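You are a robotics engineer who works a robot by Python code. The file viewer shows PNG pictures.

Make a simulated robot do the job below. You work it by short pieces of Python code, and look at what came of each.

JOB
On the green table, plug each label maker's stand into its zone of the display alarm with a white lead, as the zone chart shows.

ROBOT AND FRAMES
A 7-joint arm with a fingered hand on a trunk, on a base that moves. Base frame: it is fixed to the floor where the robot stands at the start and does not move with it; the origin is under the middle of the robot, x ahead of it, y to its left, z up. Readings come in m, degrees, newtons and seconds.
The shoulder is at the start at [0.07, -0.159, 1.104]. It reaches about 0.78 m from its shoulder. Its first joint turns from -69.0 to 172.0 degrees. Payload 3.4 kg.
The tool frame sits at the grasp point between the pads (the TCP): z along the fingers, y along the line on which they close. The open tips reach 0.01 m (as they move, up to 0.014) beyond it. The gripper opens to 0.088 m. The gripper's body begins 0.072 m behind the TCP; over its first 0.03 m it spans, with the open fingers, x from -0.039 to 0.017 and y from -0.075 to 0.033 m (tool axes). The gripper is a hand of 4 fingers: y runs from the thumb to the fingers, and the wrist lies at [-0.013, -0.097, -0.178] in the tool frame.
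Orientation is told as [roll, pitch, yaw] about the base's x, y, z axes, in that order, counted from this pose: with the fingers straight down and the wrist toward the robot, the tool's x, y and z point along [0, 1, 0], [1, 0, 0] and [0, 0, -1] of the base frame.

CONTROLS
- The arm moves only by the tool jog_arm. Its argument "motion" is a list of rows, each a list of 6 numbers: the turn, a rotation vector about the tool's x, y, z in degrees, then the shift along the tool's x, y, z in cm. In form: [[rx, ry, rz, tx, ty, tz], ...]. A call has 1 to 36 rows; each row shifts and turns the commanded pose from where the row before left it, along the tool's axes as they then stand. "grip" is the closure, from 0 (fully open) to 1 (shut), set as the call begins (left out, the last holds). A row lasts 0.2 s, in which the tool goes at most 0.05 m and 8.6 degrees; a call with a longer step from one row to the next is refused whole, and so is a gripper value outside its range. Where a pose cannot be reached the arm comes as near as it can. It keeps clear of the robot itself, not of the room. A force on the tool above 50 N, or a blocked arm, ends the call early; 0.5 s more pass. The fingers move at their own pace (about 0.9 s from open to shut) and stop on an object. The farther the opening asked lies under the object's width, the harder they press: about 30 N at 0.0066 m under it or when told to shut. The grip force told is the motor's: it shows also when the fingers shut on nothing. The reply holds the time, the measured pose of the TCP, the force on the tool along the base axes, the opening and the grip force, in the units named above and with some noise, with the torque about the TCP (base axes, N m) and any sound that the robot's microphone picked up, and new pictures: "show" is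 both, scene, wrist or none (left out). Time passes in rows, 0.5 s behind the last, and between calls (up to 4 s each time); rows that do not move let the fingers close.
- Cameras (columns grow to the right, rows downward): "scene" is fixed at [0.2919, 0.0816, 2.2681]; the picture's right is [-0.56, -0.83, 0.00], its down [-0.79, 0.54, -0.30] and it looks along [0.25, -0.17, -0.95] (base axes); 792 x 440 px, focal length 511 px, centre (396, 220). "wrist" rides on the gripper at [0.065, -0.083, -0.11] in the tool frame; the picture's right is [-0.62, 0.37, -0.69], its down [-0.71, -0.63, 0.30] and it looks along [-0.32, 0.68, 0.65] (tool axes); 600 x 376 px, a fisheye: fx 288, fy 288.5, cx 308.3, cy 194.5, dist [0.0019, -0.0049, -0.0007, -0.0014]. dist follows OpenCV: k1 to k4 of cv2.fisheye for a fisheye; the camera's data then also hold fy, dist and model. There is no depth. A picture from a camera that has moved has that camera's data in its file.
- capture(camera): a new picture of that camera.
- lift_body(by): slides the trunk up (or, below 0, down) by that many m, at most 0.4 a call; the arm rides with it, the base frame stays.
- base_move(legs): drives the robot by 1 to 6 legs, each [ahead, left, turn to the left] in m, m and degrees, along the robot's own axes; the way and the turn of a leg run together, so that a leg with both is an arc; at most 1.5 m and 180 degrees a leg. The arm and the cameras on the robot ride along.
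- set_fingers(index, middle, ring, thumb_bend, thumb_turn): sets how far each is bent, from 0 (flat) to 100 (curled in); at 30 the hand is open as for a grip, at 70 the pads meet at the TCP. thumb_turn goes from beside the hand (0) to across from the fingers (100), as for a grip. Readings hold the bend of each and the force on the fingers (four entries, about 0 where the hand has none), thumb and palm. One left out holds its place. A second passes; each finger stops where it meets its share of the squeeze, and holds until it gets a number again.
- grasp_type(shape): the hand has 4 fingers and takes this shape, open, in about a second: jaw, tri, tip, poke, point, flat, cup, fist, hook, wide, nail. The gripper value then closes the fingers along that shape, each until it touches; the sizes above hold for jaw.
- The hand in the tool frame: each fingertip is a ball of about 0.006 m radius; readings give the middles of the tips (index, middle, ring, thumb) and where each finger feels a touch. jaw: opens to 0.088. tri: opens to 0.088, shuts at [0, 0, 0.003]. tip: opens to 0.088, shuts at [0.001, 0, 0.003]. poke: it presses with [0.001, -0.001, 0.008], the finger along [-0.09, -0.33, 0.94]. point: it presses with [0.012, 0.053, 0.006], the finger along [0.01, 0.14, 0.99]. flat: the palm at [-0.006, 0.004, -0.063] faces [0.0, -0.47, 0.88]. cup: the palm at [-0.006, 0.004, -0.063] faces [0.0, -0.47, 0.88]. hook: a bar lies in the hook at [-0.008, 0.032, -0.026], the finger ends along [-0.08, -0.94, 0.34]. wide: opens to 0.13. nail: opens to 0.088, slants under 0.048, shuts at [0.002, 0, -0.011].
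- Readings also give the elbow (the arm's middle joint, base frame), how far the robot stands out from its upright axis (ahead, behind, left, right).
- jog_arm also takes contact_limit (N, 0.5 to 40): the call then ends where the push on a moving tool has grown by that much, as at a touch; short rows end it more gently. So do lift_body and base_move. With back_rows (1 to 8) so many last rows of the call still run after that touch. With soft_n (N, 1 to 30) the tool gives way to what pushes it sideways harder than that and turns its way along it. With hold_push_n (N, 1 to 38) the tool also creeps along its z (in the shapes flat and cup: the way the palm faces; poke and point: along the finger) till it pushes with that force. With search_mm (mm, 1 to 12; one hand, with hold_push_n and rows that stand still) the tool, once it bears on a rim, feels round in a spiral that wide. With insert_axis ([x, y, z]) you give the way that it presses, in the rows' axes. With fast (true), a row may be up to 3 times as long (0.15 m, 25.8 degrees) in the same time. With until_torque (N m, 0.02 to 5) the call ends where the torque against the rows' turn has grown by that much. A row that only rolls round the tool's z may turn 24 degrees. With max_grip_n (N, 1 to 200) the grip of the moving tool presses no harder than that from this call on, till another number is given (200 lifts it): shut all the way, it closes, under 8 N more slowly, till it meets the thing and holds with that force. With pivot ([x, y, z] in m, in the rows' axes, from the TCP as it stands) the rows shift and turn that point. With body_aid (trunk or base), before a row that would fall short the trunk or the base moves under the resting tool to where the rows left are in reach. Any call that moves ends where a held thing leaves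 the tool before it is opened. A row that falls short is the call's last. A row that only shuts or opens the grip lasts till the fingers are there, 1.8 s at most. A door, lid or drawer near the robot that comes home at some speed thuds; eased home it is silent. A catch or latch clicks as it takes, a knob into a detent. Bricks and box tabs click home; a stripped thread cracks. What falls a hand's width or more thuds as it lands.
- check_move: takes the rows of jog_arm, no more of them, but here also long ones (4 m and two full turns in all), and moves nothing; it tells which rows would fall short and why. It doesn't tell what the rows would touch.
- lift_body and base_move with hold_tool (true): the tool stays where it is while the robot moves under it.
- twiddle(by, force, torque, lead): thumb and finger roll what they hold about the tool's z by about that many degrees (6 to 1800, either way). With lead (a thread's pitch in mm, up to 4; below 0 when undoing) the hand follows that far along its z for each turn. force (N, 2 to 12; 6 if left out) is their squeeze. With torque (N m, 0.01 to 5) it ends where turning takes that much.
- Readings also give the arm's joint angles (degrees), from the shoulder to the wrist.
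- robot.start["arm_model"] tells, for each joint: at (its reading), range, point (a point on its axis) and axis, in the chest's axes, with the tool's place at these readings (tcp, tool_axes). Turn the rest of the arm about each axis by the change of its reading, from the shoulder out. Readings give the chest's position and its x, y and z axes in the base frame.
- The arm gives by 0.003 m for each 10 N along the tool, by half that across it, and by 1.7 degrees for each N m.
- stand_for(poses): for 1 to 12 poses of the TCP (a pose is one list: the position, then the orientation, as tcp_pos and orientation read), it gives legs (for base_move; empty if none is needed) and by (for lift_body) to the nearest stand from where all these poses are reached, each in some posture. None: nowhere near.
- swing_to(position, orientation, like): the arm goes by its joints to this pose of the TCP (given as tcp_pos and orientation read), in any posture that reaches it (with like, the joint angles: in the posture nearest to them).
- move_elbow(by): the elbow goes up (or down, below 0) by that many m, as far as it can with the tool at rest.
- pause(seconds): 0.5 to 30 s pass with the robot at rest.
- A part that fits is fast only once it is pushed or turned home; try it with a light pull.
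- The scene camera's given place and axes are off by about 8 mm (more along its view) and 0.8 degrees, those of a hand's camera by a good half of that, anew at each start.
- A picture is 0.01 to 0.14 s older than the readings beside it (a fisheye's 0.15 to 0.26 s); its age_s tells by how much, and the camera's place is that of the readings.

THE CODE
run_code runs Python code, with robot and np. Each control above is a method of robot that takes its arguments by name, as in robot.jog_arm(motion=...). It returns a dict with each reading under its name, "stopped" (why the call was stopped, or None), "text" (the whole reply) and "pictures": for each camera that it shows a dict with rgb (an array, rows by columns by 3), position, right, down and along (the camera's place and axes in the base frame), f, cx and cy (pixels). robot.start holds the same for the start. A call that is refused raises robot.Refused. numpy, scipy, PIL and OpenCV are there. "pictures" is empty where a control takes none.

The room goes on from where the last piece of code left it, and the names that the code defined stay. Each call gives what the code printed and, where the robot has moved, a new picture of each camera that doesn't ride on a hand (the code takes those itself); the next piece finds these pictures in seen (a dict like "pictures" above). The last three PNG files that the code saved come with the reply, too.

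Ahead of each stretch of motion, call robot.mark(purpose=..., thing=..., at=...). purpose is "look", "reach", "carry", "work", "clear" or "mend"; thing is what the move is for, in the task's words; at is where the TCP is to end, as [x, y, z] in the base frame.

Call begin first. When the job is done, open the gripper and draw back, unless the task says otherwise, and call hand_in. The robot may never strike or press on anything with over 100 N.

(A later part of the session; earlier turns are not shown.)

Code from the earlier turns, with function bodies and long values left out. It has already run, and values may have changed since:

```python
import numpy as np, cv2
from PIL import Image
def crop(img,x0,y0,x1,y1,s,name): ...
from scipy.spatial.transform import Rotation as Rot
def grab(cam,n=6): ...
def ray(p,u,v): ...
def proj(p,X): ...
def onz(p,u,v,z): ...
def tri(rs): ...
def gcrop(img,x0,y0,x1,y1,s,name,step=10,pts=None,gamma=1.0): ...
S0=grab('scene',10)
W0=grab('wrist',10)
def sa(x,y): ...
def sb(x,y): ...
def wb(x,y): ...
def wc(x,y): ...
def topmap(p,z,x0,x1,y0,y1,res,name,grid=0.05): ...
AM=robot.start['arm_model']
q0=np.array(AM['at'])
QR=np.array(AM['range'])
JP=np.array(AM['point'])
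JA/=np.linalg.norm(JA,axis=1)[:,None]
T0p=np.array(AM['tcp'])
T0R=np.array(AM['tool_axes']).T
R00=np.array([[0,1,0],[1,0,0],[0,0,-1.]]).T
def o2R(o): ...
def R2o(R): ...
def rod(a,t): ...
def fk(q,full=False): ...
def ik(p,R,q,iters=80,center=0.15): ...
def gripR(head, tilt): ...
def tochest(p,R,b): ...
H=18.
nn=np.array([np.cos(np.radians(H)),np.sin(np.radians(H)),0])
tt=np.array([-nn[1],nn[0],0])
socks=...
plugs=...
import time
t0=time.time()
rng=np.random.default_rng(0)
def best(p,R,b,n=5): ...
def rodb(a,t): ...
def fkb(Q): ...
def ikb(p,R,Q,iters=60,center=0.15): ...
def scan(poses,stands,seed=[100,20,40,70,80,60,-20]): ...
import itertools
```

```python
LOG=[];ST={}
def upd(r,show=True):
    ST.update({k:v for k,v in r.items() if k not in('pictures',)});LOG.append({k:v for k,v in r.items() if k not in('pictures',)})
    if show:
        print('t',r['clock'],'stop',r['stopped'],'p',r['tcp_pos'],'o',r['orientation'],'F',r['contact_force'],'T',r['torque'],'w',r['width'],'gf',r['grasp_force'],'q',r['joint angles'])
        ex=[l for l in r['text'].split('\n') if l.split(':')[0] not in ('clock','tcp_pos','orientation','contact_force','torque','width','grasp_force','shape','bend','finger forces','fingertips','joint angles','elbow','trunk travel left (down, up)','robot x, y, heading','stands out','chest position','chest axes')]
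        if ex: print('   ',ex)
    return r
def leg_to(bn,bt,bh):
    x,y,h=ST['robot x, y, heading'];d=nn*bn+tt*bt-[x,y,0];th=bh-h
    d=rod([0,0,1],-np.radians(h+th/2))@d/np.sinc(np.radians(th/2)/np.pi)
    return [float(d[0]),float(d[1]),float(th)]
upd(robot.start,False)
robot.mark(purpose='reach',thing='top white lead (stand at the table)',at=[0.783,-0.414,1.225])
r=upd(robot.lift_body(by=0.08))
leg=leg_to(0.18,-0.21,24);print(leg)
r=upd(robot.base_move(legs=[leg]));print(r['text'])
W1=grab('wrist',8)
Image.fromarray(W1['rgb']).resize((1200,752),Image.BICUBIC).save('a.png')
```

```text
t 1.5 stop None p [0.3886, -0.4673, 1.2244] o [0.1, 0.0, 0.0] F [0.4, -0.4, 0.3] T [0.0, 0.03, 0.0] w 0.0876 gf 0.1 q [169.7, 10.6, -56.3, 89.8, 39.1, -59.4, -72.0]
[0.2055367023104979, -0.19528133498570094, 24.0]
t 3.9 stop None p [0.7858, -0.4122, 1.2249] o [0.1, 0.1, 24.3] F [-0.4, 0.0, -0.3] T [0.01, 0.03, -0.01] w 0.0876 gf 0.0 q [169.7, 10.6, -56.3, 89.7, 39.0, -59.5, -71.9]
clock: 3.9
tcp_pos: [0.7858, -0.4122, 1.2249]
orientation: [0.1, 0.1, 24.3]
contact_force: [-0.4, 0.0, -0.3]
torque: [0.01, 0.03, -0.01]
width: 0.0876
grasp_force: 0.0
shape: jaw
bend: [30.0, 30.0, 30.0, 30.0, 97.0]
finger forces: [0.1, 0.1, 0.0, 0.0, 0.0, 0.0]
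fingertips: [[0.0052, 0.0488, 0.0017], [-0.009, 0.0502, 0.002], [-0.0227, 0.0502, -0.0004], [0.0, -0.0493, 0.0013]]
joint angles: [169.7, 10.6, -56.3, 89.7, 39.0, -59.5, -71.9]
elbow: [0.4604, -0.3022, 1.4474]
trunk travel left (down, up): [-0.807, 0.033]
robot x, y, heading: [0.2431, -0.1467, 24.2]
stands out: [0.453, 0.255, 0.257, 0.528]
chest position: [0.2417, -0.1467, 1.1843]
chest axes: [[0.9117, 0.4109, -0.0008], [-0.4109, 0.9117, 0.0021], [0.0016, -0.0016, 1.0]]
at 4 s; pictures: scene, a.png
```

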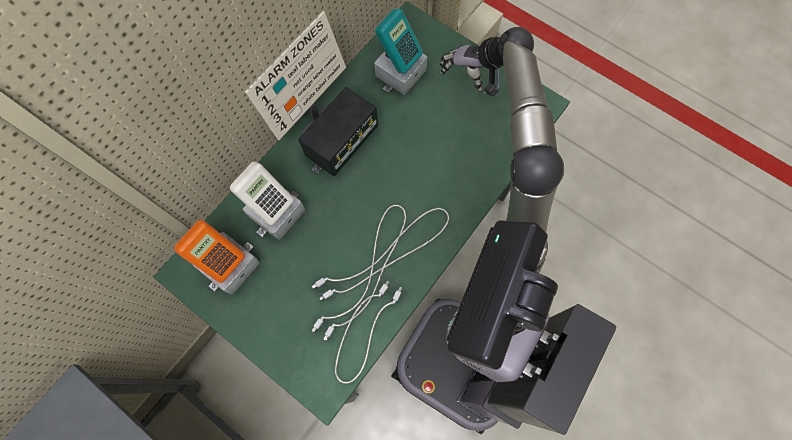

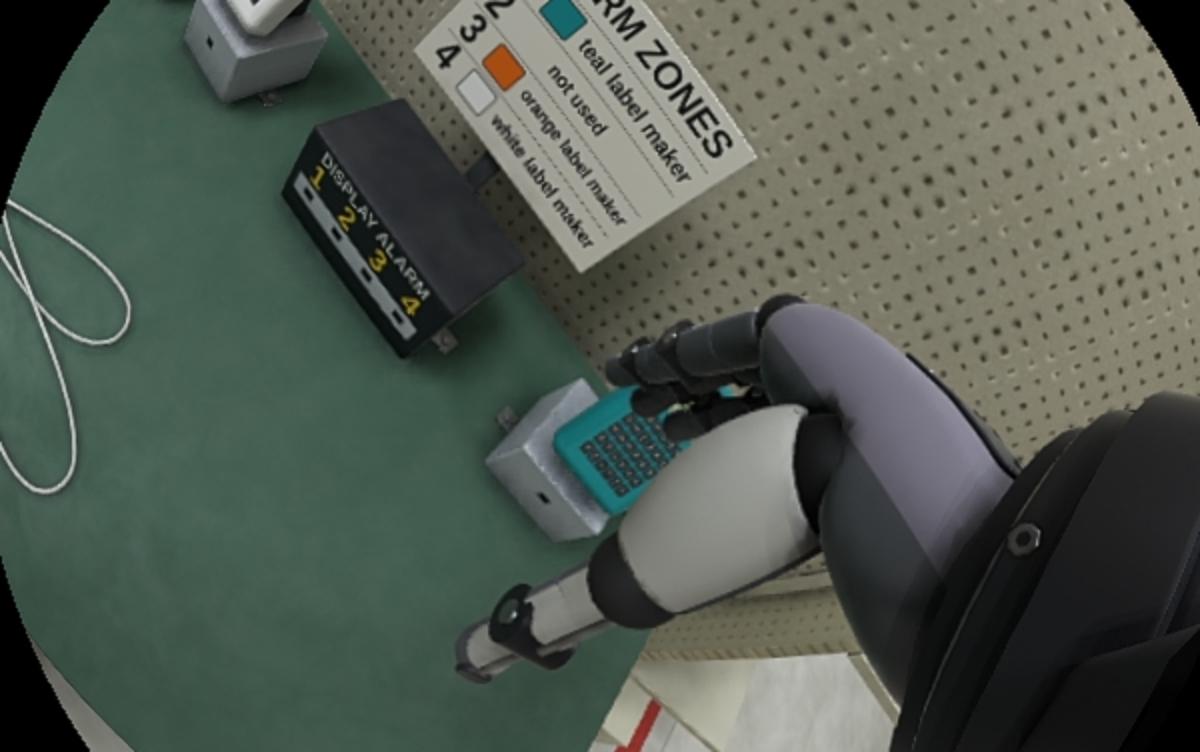

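```python
ps=[robot.capture(camera='wrist') for i in range(6)]
print(ps[0]['text'],ps[0]['taken'])
for p in ps: print(p['pictures']['wrist']['position'],p['pictures']['wrist']['along'])
def camR(p): return np.stack([p['right'],p['down'],p['along']],1)
for W,l in((W0,LOG[0]),(W1,LOG[-1])):
    R=o2R(l['orientation']);print(R.T@(W['position']-l['tcp_pos']));print((R.T@camR(W)).T)
def chest(): return np.array(ST['chest position']),np.array(ST['chest axes']).T
def ikw(p,R,seed=None,center=0.15):
    c,Rc=chest();return ik(Rc.T@(np.array(p)-c),Rc.T@R,ST['joint angles'] if seed is None else seed,center=center)
def fkw(q):
    c,Rc=chest();P,R,ps,ax=fk(q,True);return c+Rc@P,Rc@R,c+ps@Rc.T
Rg=gripR(-70,20);pg=np.array([0.515,-0.03,0.882]);pp=pg-0.13*Rg[:,2]
q,e,m=ikw(pp,Rg,[90,19,60,102,122,84,90]);print(pp,q,e,m)
print(ikw(pg,Rg,q))
qa=np.array(ST['joint angles'])
for s in np.linspace(0,1,11):
    P,R,ps=fkw(qa+(q-qa)*s);print(round(s,1),P,'n',round(P@nn,3),'elbow',ps[3],'wrist',ps[5])
```

```text
taken 
[ 0.6833 -0.3875  1.336 ] [ 0.7554 -0.0139 -0.6551]
[ 0.6833 -0.3875  1.336 ] [ 0.7554 -0.0139 -0.6551]
[ 0.6833 -0.3875  1.336 ] [ 0.7554 -0.0139 -0.6551]
[ 0.6833 -0.3875  1.336 ] [ 0.7554 -0.0139 -0.6551]
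[ 0.6833 -0.3875  1.336 ] [ 0.7554 -0.0139 -0.6551]
[ 0.6833 -0.3875  1.336 ] [ 0.7554 -0.0139 -0.6551]
[ 0.0653 -0.0842 -0.1121]
[[-0.6198  0.3683 -0.693 ]
 [-0.7143 -0.6302  0.304 ]
 [-0.3248  0.6835  0.6536]]
[ 0.0649 -0.0834 -0.1108]
[[-0.6217  0.3663 -0.6923]
 [-0.7128 -0.631   0.3063]
 [-0.3247  0.6839  0.6533]]
[0.4998 0.0118 1.0042] [100.3277   9.9765  76.248   96.7311 135.7387  96.4071  93.3658] 4.470041660830206e-16 18.592886910023267
(array([ 89.3252,  14.4385,  65.1033,  98.1846, 122.2114,  86.7335,  86.583 ]), np.float64(6.146469052813303e-16), np.float64(28.266511224118076))
0.0 [ 0.7855 -0.4103  1.2257] n 0.62 elbow [ 0.4593 -0.3032  1.4477] wrist [ 0.7026 -0.4616  1.4036]
0.1 [ 0.8615 -0.3206  1.2026] n 0.72 elbow [ 0.4907 -0.2842  1.4373] wrist [ 0.7565 -0.3849  1.3638]
0.2 [ 0.9108 -0.2278  1.1716] n 0.796 elbow [ 0.5192 -0.2652  1.4227] wrist [ 0.7895 -0.3048  1.3149]
0.3 [ 0.9337 -0.1433  1.1329] n 0.844 elbow [ 0.5446 -0.2469  1.4044] wrist [ 0.8007 -0.2252  1.2625]
0.4 [ 0.931  -0.074   1.0859] n 0.863 elbow [ 0.5664 -0.2297  1.3831] wrist [ 0.7914 -0.1494  1.2124]
0.5 [ 0.902  -0.0221  1.0324] n 0.851 elbow [ 0.5848 -0.2139  1.3596] wrist [ 0.7649 -0.0802  1.1701]
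0.6 [0.8453 0.0132 0.9793] n 0.808 elbow [ 0.5997 -0.2     1.3345] wrist [ 0.7259 -0.0198  1.14  ]
0.7 [0.7628 0.0335 0.9395] n 0.736 elbow [ 0.6115 -0.1882  1.3085] wrist [0.6803 0.0304 1.1249]
0.8 [0.6647 0.0398 0.927 ] n 0.644 elbow [ 0.6205 -0.1786  1.2818] wrist [0.6346 0.0695 1.1254]
0.9 [0.5698 0.0322 0.9499] n 0.552 elbow [ 0.6269 -0.1713  1.2549] wrist [0.5947 0.0972 1.1405]
1.0 [0.4998 0.0118 1.0042] n 0.479 elbow [ 0.6312 -0.1666  1.2278] wrist [0.5659 0.1132 1.167 ]
at 4 s; pictures: none, as the robot has not moved
```

```python
from scipy.optimize import minimize
c,Rc=chest()
def pathpts(qa,qb,n=12):
    Q=qa+(qb-qa)*np.linspace(0,1,n)[:,None];P,R,ps,ax=fkb(Q)
    cam=P+R@np.array([0.065,-0.083,-0.11])
    return c+P@Rc.T,c+cam@Rc.T,c+ps@Rc.T
qe=q.copy()
def cost(qv):
    J=0
    for a,b in((qa,qv),(qv,qe)):
        P,C,ps=pathpts(a,b)
        J+=np.linalg.norm(np.diff(P,axis=0),axis=1).sum()+0.002*np.linalg.norm(b-a)
        for X in(P,C):
            J+=200*(np.maximum(X@nn-0.66,0)**2).sum()+200*(np.maximum(1.0-X[:,2],0)**2).sum()
    return J+0.01*(np.maximum(12-np.minimum(qv-QR[:,0],QR[:,1]-qv),0)**2).sum()+0.01*np.maximum(15-abs(qv[5]),0)**2
res=minimize(cost,(qa+qe)/2,method='Nelder-Mead',options=dict(maxiter=1500,xatol=.5,fatol=1e-3));qv=res.x;print(qv,res.fun)
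for a,b in((qa,qv),(qv,qe)):
    P,C,ps=pathpts(a,b,7)
    for i in range(7): print(P[i],round(P[i]@nn,3),'cam',C[i],'elbow',ps[i,3])
Pv,Rv,_=fkw(qv);print(Pv,R2o(Rv))
```

```text
[155.7288   5.114   23.4425 136.6319 -18.5276  12.4198  12.1948] 2.6348628161213643
[ 0.7855 -0.4103  1.2257] 0.62 cam [ 0.6832 -0.3852  1.3358] elbow [ 0.4593 -0.3032  1.4477]
[ 0.7959 -0.344   1.1676] 0.651 cam [ 0.7082 -0.3108  1.2876] elbow [ 0.4704 -0.2889  1.4456]
[ 0.7923 -0.2729  1.1157] 0.669 cam [ 0.7104 -0.2339  1.2381] elbow [ 0.4799 -0.274   1.4429]
[ 0.7735 -0.1965  1.0715] 0.675 cam [ 0.6888 -0.1596  1.1926] elbow [ 0.4879 -0.259   1.4397]
[ 0.7349 -0.1156  1.0364] 0.663 cam [ 0.644  -0.0928  1.1565] elbow [ 0.4942 -0.2442  1.4361]
[ 0.6702 -0.0355  1.0131] 0.626 cam [ 0.5778 -0.0398  1.1341] elbow [ 0.499  -0.2299  1.4323]
[0.5754 0.032  1.0059] 0.557 cam [ 0.4955 -0.0086  1.1291] elbow [ 0.5024 -0.2166  1.4284]
[0.5754 0.032  1.0059] 0.557 cam [ 0.4955 -0.0086  1.1291] elbow [ 0.5024 -0.2166  1.4284]
[0.5942 0.1178 1.0352] 0.602 cam [0.5302 0.068  1.1642] elbow [ 0.535  -0.202   1.4042]
[0.6358 0.1549 1.0513] 0.653 cam [0.5861 0.0991 1.1841] elbow [ 0.5636 -0.1895  1.3753]
[0.6672 0.1421 1.0328] 0.678 cam [0.6321 0.0887 1.1712] elbow [ 0.5878 -0.1796  1.3423]
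[0.6522 0.0976 0.992 ] 0.65 cam [0.6404 0.0579 1.1386] elbow [ 0.6073 -0.1723  1.3062]
[0.5836 0.0478 0.9703] 0.57 cam [0.6136 0.0302 1.1186] elbow [ 0.6218 -0.168   1.2678]
[0.4998 0.0118 1.0042] 0.479 cam [0.5858 0.0181 1.1298] elbow [ 0.6312 -0.1666  1.2278]
[0.5754 0.032  1.0059] [13.5966  0.6986 51.5396]
at 4 s; pictures: none, as the robot has not moved
```

```python
out=[]
for seed in ([100,10,76,97,135,96,93],[115,5,50,97,140,92,75],[130,5,25,97,150,90,60],[145,8,5,97,155,90,40]):
  for back in (0.13,):
    pp=pg-back*Rg[:,2]
    qe,e,m=ikw(pp,Rg,seed,center=0)
    res=minimize(cost,qv,method='Powell',options=dict(maxiter=6,xtol=.05,ftol=1e-3))
    print(qe.round(),round(m),res.x.round(),res.fun,fkw(res.x)[0]);out.append((res.fun,qe.copy(),res.x.copy()))
```

```text
[100.  10.  76.  97. 136.  96.  93.] 19 [141.  34.  44. 136.  -2.  14. -70.] 2.440786007185626 [0.5621 0.0923 1.0844]
[116.   4.  60.  97. 150.  87.  81.] 14 [138.  36.  46. 135.  -1.  14. -76.] 2.3648457324711742 [0.5626 0.0952 1.087 ]
[127.  -4.  48.  97. 164.  82.  68.] 0 [143.  37.  37. 136.   9.  14. -90.] 2.294801742637124 [0.6005 0.0586 1.0585]
[127.  -4.  48.  97. 164.  82.  68.] 0 [143.  37.  37. 136.   9.  14. -90.] 2.2948017426590153 [0.6005 0.0586 1.0585]
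at 4 s; pictures: none, as the robot has not moved
```

```python
_,qe,qv=out[1]
for a,b in((qa,qv),(qv,qe)):
    P,C,ps=pathpts(a,b,7)
    for i in range(7): print(P[i],round(P[i]@nn,3),'cam',C[i],'elbow',ps[i,3],'wr',ps[i,5])
Pv,Rv,_=fkw(qv);print(Pv,R2o(Rv))
print(robot.stand_for(poses=[list(Pv)+list(R2o(Rv)),list(pp)+list(R2o(Rg)),list(pg)+list(R2o(Rg))]))
```

```text
[ 0.7855 -0.4103  1.2257] 0.62 cam [ 0.6832 -0.3852  1.3358] elbow [ 0.4593 -0.3032  1.4477] wr [ 0.7026 -0.4616  1.4036]
[ 0.8029 -0.3257  1.1317] 0.663 cam [ 0.7088 -0.3152  1.2511] elbow [ 0.4912 -0.3045  1.4344] wr [ 0.7499 -0.382   1.3193]
[ 0.7886 -0.2321  1.0573] 0.678 cam [ 0.6992 -0.2406  1.1804] elbow [ 0.5188 -0.3056  1.4188] wr [ 0.7574 -0.2941  1.2479]
[ 0.7499 -0.1358  1.0115] 0.671 cam [ 0.6631 -0.1702  1.1319] elbow [ 0.5422 -0.3075  1.4018] wr [ 0.7313 -0.2099  1.1995]
[ 0.6947 -0.0433  1.0003] 0.647 cam [ 0.6111 -0.1102  1.1086] elbow [ 0.5615 -0.3109  1.3842] wr [ 0.6824 -0.1403  1.178 ]
[0.6302 0.0372 1.0261] 0.611 cam [ 0.553  -0.0643  1.1095] elbow [ 0.577  -0.3164  1.3665] wr [ 0.6222 -0.0929  1.1816]
[0.5626 0.0952 1.087 ] 0.564 cam [ 0.496  -0.0347  1.1308] elbow [ 0.5889 -0.3245  1.3491] wr [ 0.5612 -0.0712  1.2031]
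[0.5626 0.0952 1.087 ] 0.564 cam [ 0.496  -0.0347  1.1308] elbow [ 0.5889 -0.3245  1.3491] wr [ 0.5612 -0.0712  1.2031]
[0.6018 0.1213 1.0836] 0.61 cam [0.5118 0.0384 1.1743] elbow [ 0.5967 -0.295   1.3473] wr [ 0.5722 -0.0424  1.1997]
[0.6422 0.1306 1.0653] 0.651 cam [0.5765 0.0918 1.1972] elbow [ 0.6027 -0.2651  1.3422] wr [ 0.5792 -0.0121  1.195 ]
[0.6648 0.1156 1.0309] 0.668 cam [0.6473 0.0998 1.1815] elbow [ 0.6067 -0.2351  1.3339] wr [0.5821 0.0191 1.1891]
[0.6484 0.0801 0.9933] 0.641 cam [0.6752 0.0693 1.1429] elbow [ 0.6083 -0.2055  1.3229] wr [0.5808 0.0508 1.1823]
[0.5869 0.0394 0.9769] 0.57 cam [0.6456 0.0316 1.1173] elbow [ 0.6072 -0.1766  1.3095] wr [0.5753 0.0824 1.1748]
[0.4998 0.0118 1.0042] 0.479 cam [0.5858 0.0181 1.1298] elbow [ 0.6032 -0.1489  1.2941] wr [0.5659 0.1132 1.167 ]
[0.5626 0.0952 1.087 ] [-15.9415 -25.4228 102.3046]
{'stopped': None, 'text': 'legs: []\nby: 0.0', 'legs': [], 'by': 0.0, 'pictures': {}}
at 4 s; pictures: scene
```

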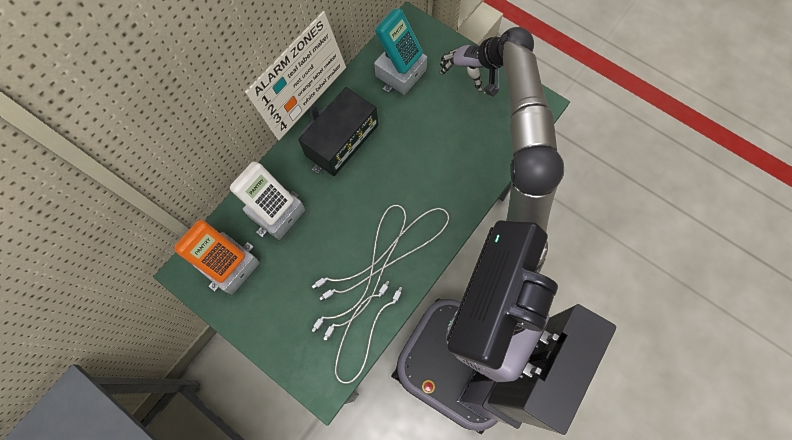

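```python
def cost2(qv):
    J=cost(qv)
    for a,b in((qa,qv),(qv,qe)):
        P,C,ps=pathpts(a,b)
        J+=500*(np.maximum(min(P[0,2],P[-1,2])-0.03-P[:,2],0)**2).sum()
        d=P[-1]-P[0];s=np.clip((P-P[0])@d/(d@d),0,1);dist=np.linalg.norm(P-P[0]-s[:,None]*d,axis=1)
        J+=500*(np.maximum(dist-0.15,0)**2).sum()
    return J
bestv=None
for s0 in (qv,[155,5,23,136,-18,14,12],[150,20,30,135,10,20,-40]):
    res=minimize(cost2,s0,method='Powell',options=dict(maxiter=8,xtol=.05,ftol=1e-3));print(res.x.round(),res.fun)
    if bestv is None or res.fun<bestv[0]: bestv=(res.fun,res.x)
qv=bestv[1]
for a,b in((qa,qv),(qv,qe)):
    P,C,ps=pathpts(a,b,7)
    for i in range(7): print(P[i],round(P[i]@nn,3),'cam',C[i],'elbow',ps[i,3],'wr',ps[i,5])
Pv,Rv,_=fkw(qv);print(Pv,R2o(Rv))
```

```text
[144.  19.  38. 135. -11.  14. -51.] 2.4218837452026944
[146.  23.  35. 136.  -2.  13. -63.] 2.41441386440485
[146.  25.  35. 136.   1.  14. -65.] 2.415842338205681
[ 0.7855 -0.4103  1.2257] 0.62 cam [ 0.6832 -0.3852  1.3358] elbow [ 0.4593 -0.3032  1.4477] wr [ 0.7026 -0.4616  1.4036]
[ 0.802  -0.3348  1.1475] 0.659 cam [ 0.7064 -0.3172  1.2648] elbow [ 0.4824 -0.2983  1.4395] wr [ 0.7429 -0.3847  1.335 ]
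[ 0.7939 -0.2519  1.0814] 0.677 cam [ 0.7004 -0.2457  1.2015] elbow [ 0.5029 -0.2931  1.4301] wr [ 0.7512 -0.3008  1.2736]
[ 0.7641 -0.1653  1.0332] 0.676 cam [ 0.6695 -0.1778  1.152 ] elbow [ 0.5208 -0.2881  1.4202] wr [ 0.7298 -0.2194  1.2257]
[ 0.715  -0.0789  1.0074] 0.656 cam [ 0.62   -0.119   1.1195] elbow [ 0.5363 -0.2839  1.41  ] wr [ 0.6845 -0.1494  1.1952]
[0.6488 0.0016 1.0076] 0.618 cam [ 0.5588 -0.073   1.1054] elbow [ 0.5496 -0.281   1.3999] wr [ 0.6238 -0.0976  1.1828]
[0.5682 0.0676 1.0358] 0.561 cam [ 0.4921 -0.0424  1.1089] elbow [ 0.561  -0.2796  1.3899] wr [ 0.5567 -0.0682  1.1862]
[0.5682 0.0676 1.0358] 0.561 cam [ 0.4921 -0.0424  1.1089] elbow [ 0.561  -0.2796  1.3899] wr [ 0.5567 -0.0682  1.1862]
[0.6048 0.1062 1.0461] 0.608 cam [0.5104 0.0426 1.1473] elbow [ 0.5723 -0.2563  1.3796] wr [ 0.5655 -0.0377  1.1837]
[0.6463 0.1215 1.0424] 0.652 cam [0.5743 0.0973 1.1744] elbow [ 0.5822 -0.2333  1.3667] wr [ 0.5709 -0.0065  1.1805]
[0.6708 0.1078 1.0198] 0.671 cam [0.6429 0.1015 1.1695] elbow [ 0.5905 -0.2108  1.3514] wr [0.573  0.0248 1.1771]
[0.6543 0.0728 0.9887] 0.645 cam [0.6701 0.0684 1.1402] elbow [ 0.5969 -0.1892  1.334 ] wr [0.5725 0.0555 1.1736]
[0.59   0.0349 0.9747] 0.572 cam [0.6418 0.0313 1.1179] elbow [ 0.6012 -0.1685  1.3148] wr [0.5699 0.0852 1.1702]
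[0.4998 0.0118 1.0042] 0.479 cam [0.5858 0.0181 1.1298] elbow [ 0.6032 -0.1489  1.2941] wr [0.5659 0.1132 1.167 ]
[0.5682 0.0676 1.0358] [-11.9927 -12.9852  95.5833]
at 4 s; pictures: none, as the robot has not moved
```

```python
VIEWS={}
def look(name,n=6):
    p=grab('wrist',n);p['tp']=np.array(ST['tcp_pos']);p['tR']=o2R(ST['orientation']);p['tips']=np.array(ST['fingertips']);VIEWS[name]=p;return p
def big(p,name,s=2): Image.fromarray(p['rgb']).resize((600*s,376*s),Image.BICUBIC).save(name)
for nm,W,l in(('W0',W0,LOG[0]),('W1',W1,LOG[-1])):
    W['tp']=np.array(l['tcp_pos']);W['tR']=o2R(l['orientation']);VIEWS[nm]=W
fl=lambda a:[float(x) for x in a]
robot.mark(purpose='reach',thing='first plug of the top white lead',at=fl(pp))
r=upd(robot.swing_to(position=fl(Pv),orientation=fl(R2o(Rv)),like=fl(qv)))
big(look('V2'),'a.png')
qn=np.array(r['joint angles'])
P,C,ps=pathpts(qn,qe,12);print((P@nn).max(),(C@nn).max(),P[:,2].min())
if r['stopped'] is None and max((P@nn).max(),(C@nn).max())<0.70 and P[:,2].min()>0.95:
    r=upd(robot.swing_to(position=fl(pp),orientation=fl(R2o(Rg)),like=fl(qe)))
    big(look('V3'),'b.png')
```

```text
t 6.9 stop None p [0.5697, 0.0673, 1.036] o [-12.1, -13.1, 95.3] F [0.2, -0.3, 0.4] T [0.01, 0.02, -0.03] w 0.0877 gf 0.0 q [145.3, 24.0, 35.9, 135.7, 1.1, 13.8, -66.8]
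0.6667578437466853 0.6600404171506148 0.9739839558039405
t 10.4 stop None p [0.5002, 0.0111, 1.0037] o [20.1, 0.2, -160.0] F [-0.3, -0.1, 0.9] T [0.0, -0.02, 0.0] w 0.0877 gf 0.0 q [116.0, 3.7, 59.9, 96.8, 150.4, 86.6, 80.5]
at 10 s; pictures: scene, a.png, b.png
```

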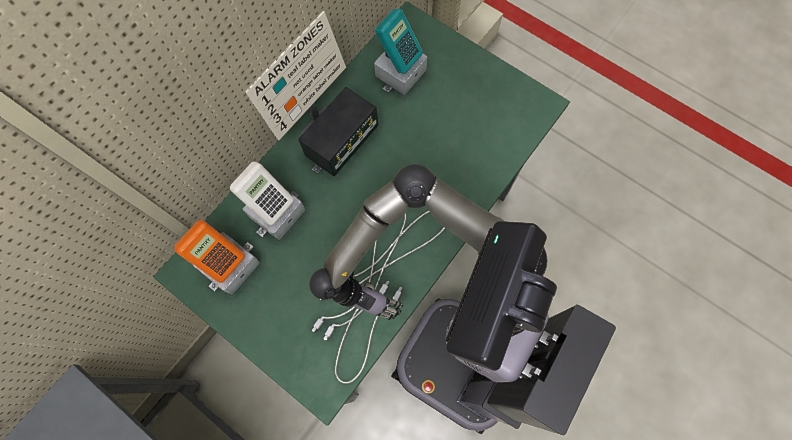

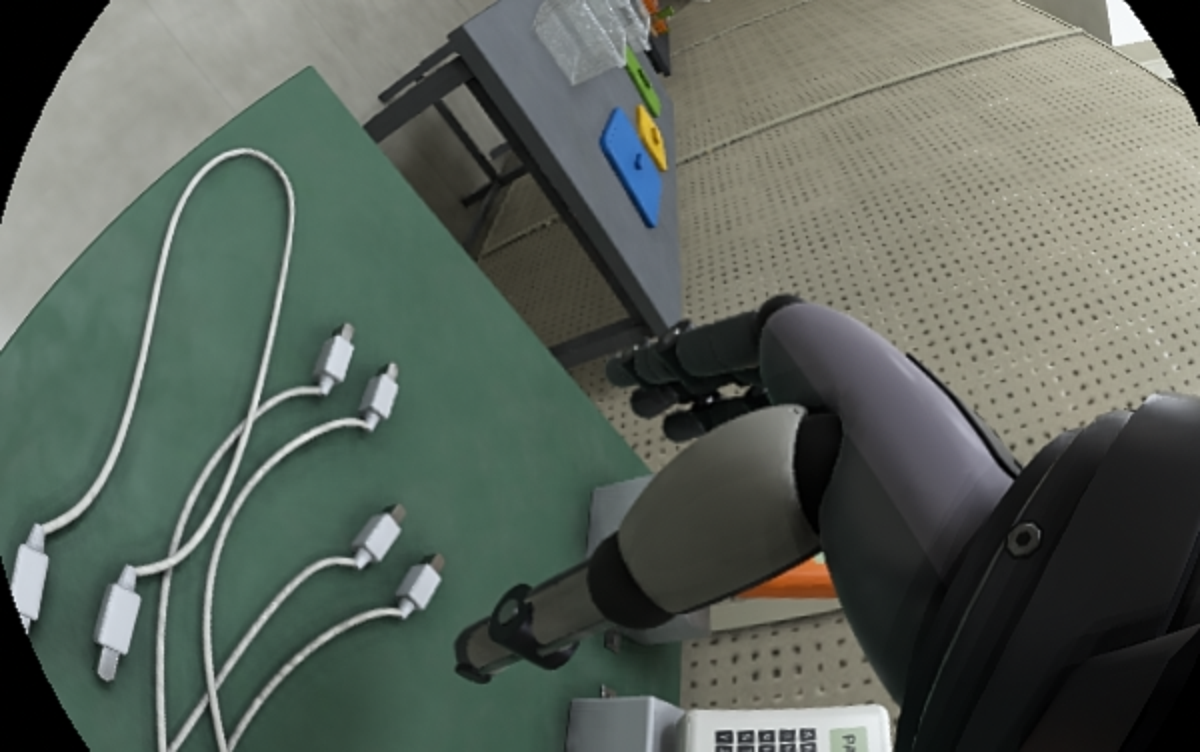

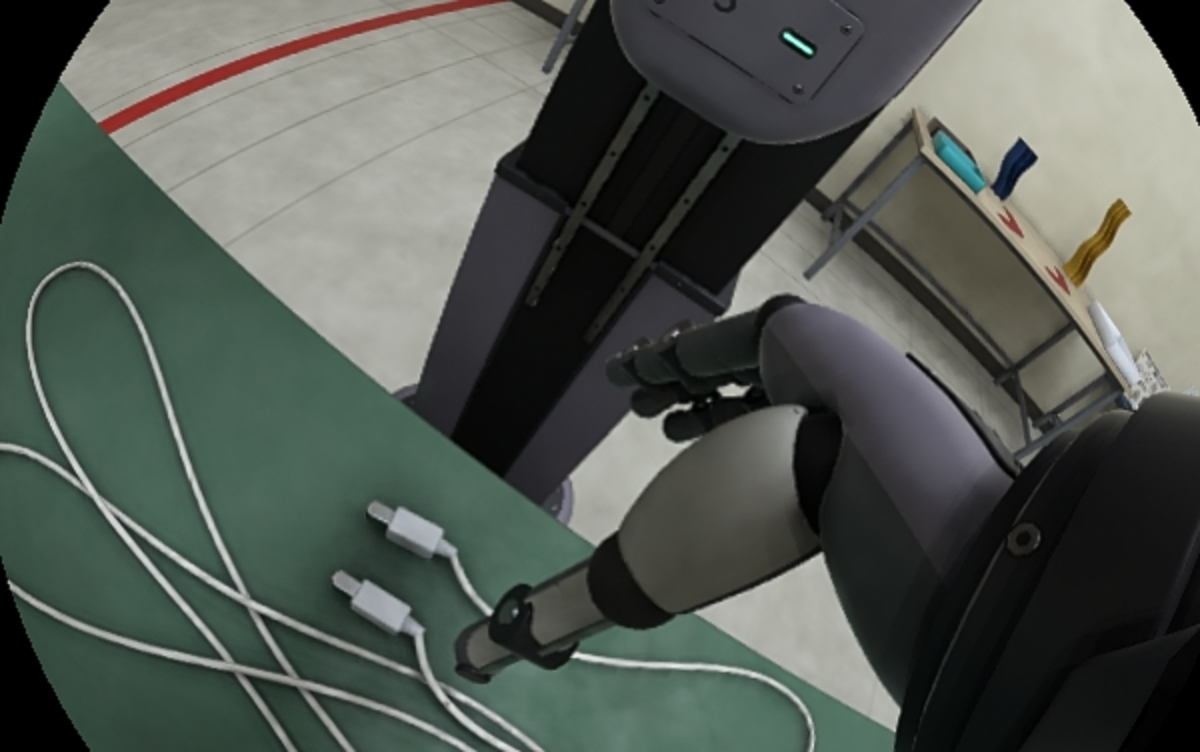

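```python
V2=VIEWS['V2'];V3=VIEWS['V3']
gcrop(V3['rgb'],155,240,245,330,13,'a.png',step=5)
gcrop(V2['rgb'],0,255,90,350,13,'b.png',step=5)
gcrop(V2['rgb'],145,150,235,320,8,'c.png',step=5)
```

```text
at 10 s; pictures: a.png, b.png, c.png
```

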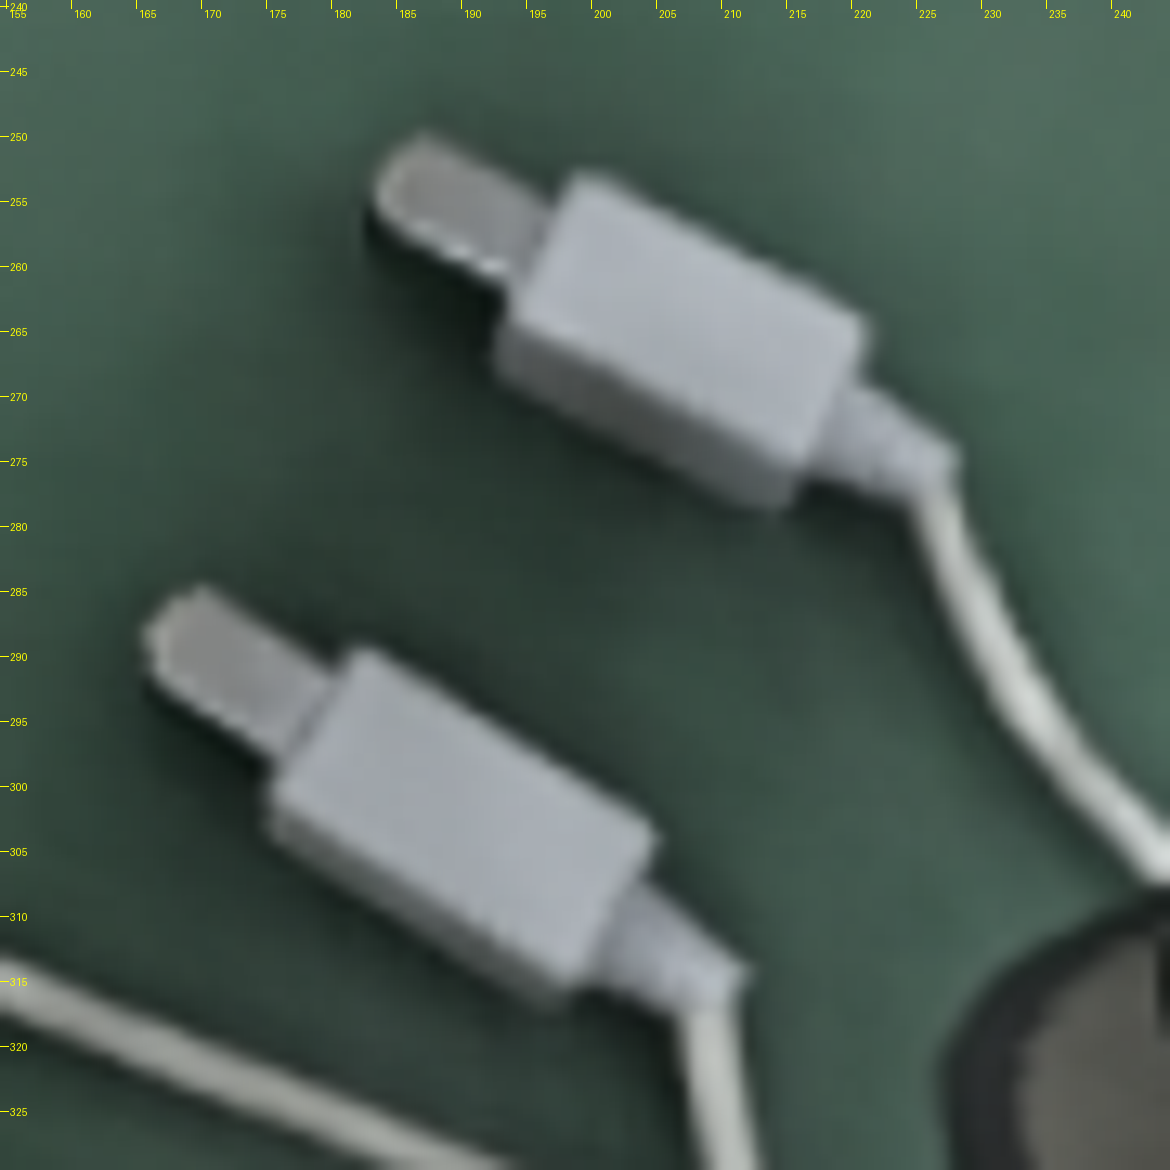

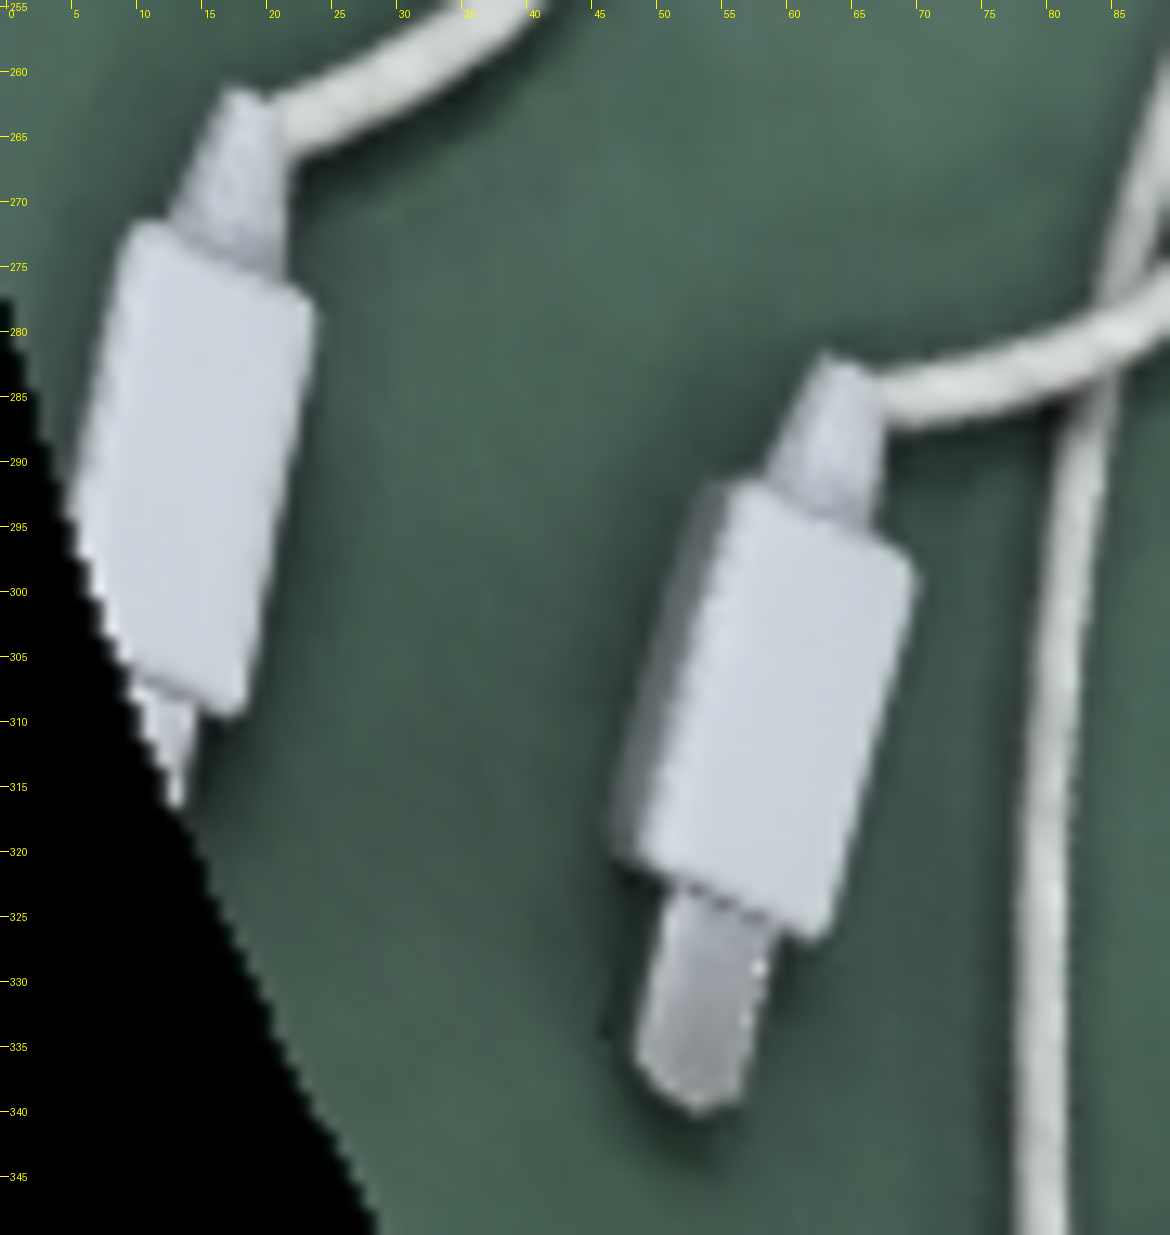

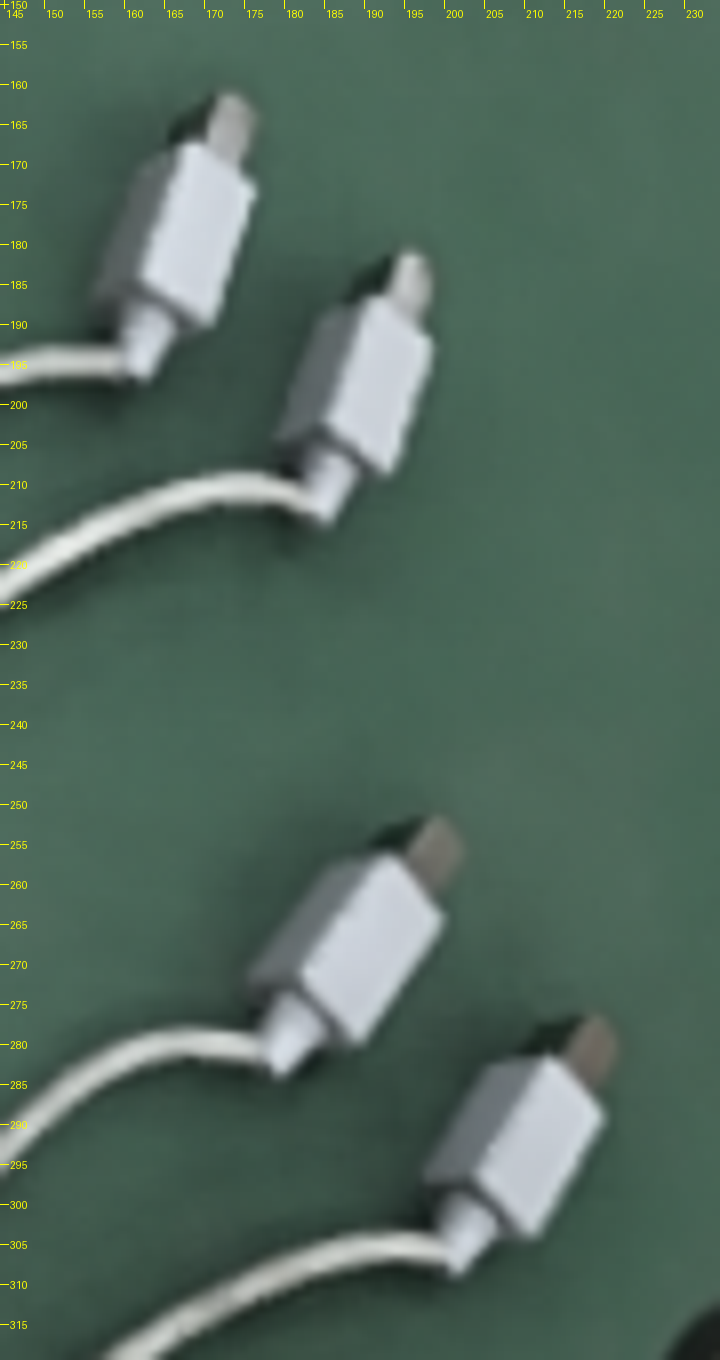

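```python
gcrop(W1['rgb'],130,40,270,190,8,'a.png',step=10,gamma=0.7)
gcrop(W1['rgb'],235,180,325,280,10,'b.png',step=10,gamma=0.8)
gcrop(W1['rgb'],80,0,180,60,10,'c.png',step=10,gamma=0.8)
```

```text
at 10 s; pictures: a.png, b.png, c.png
```

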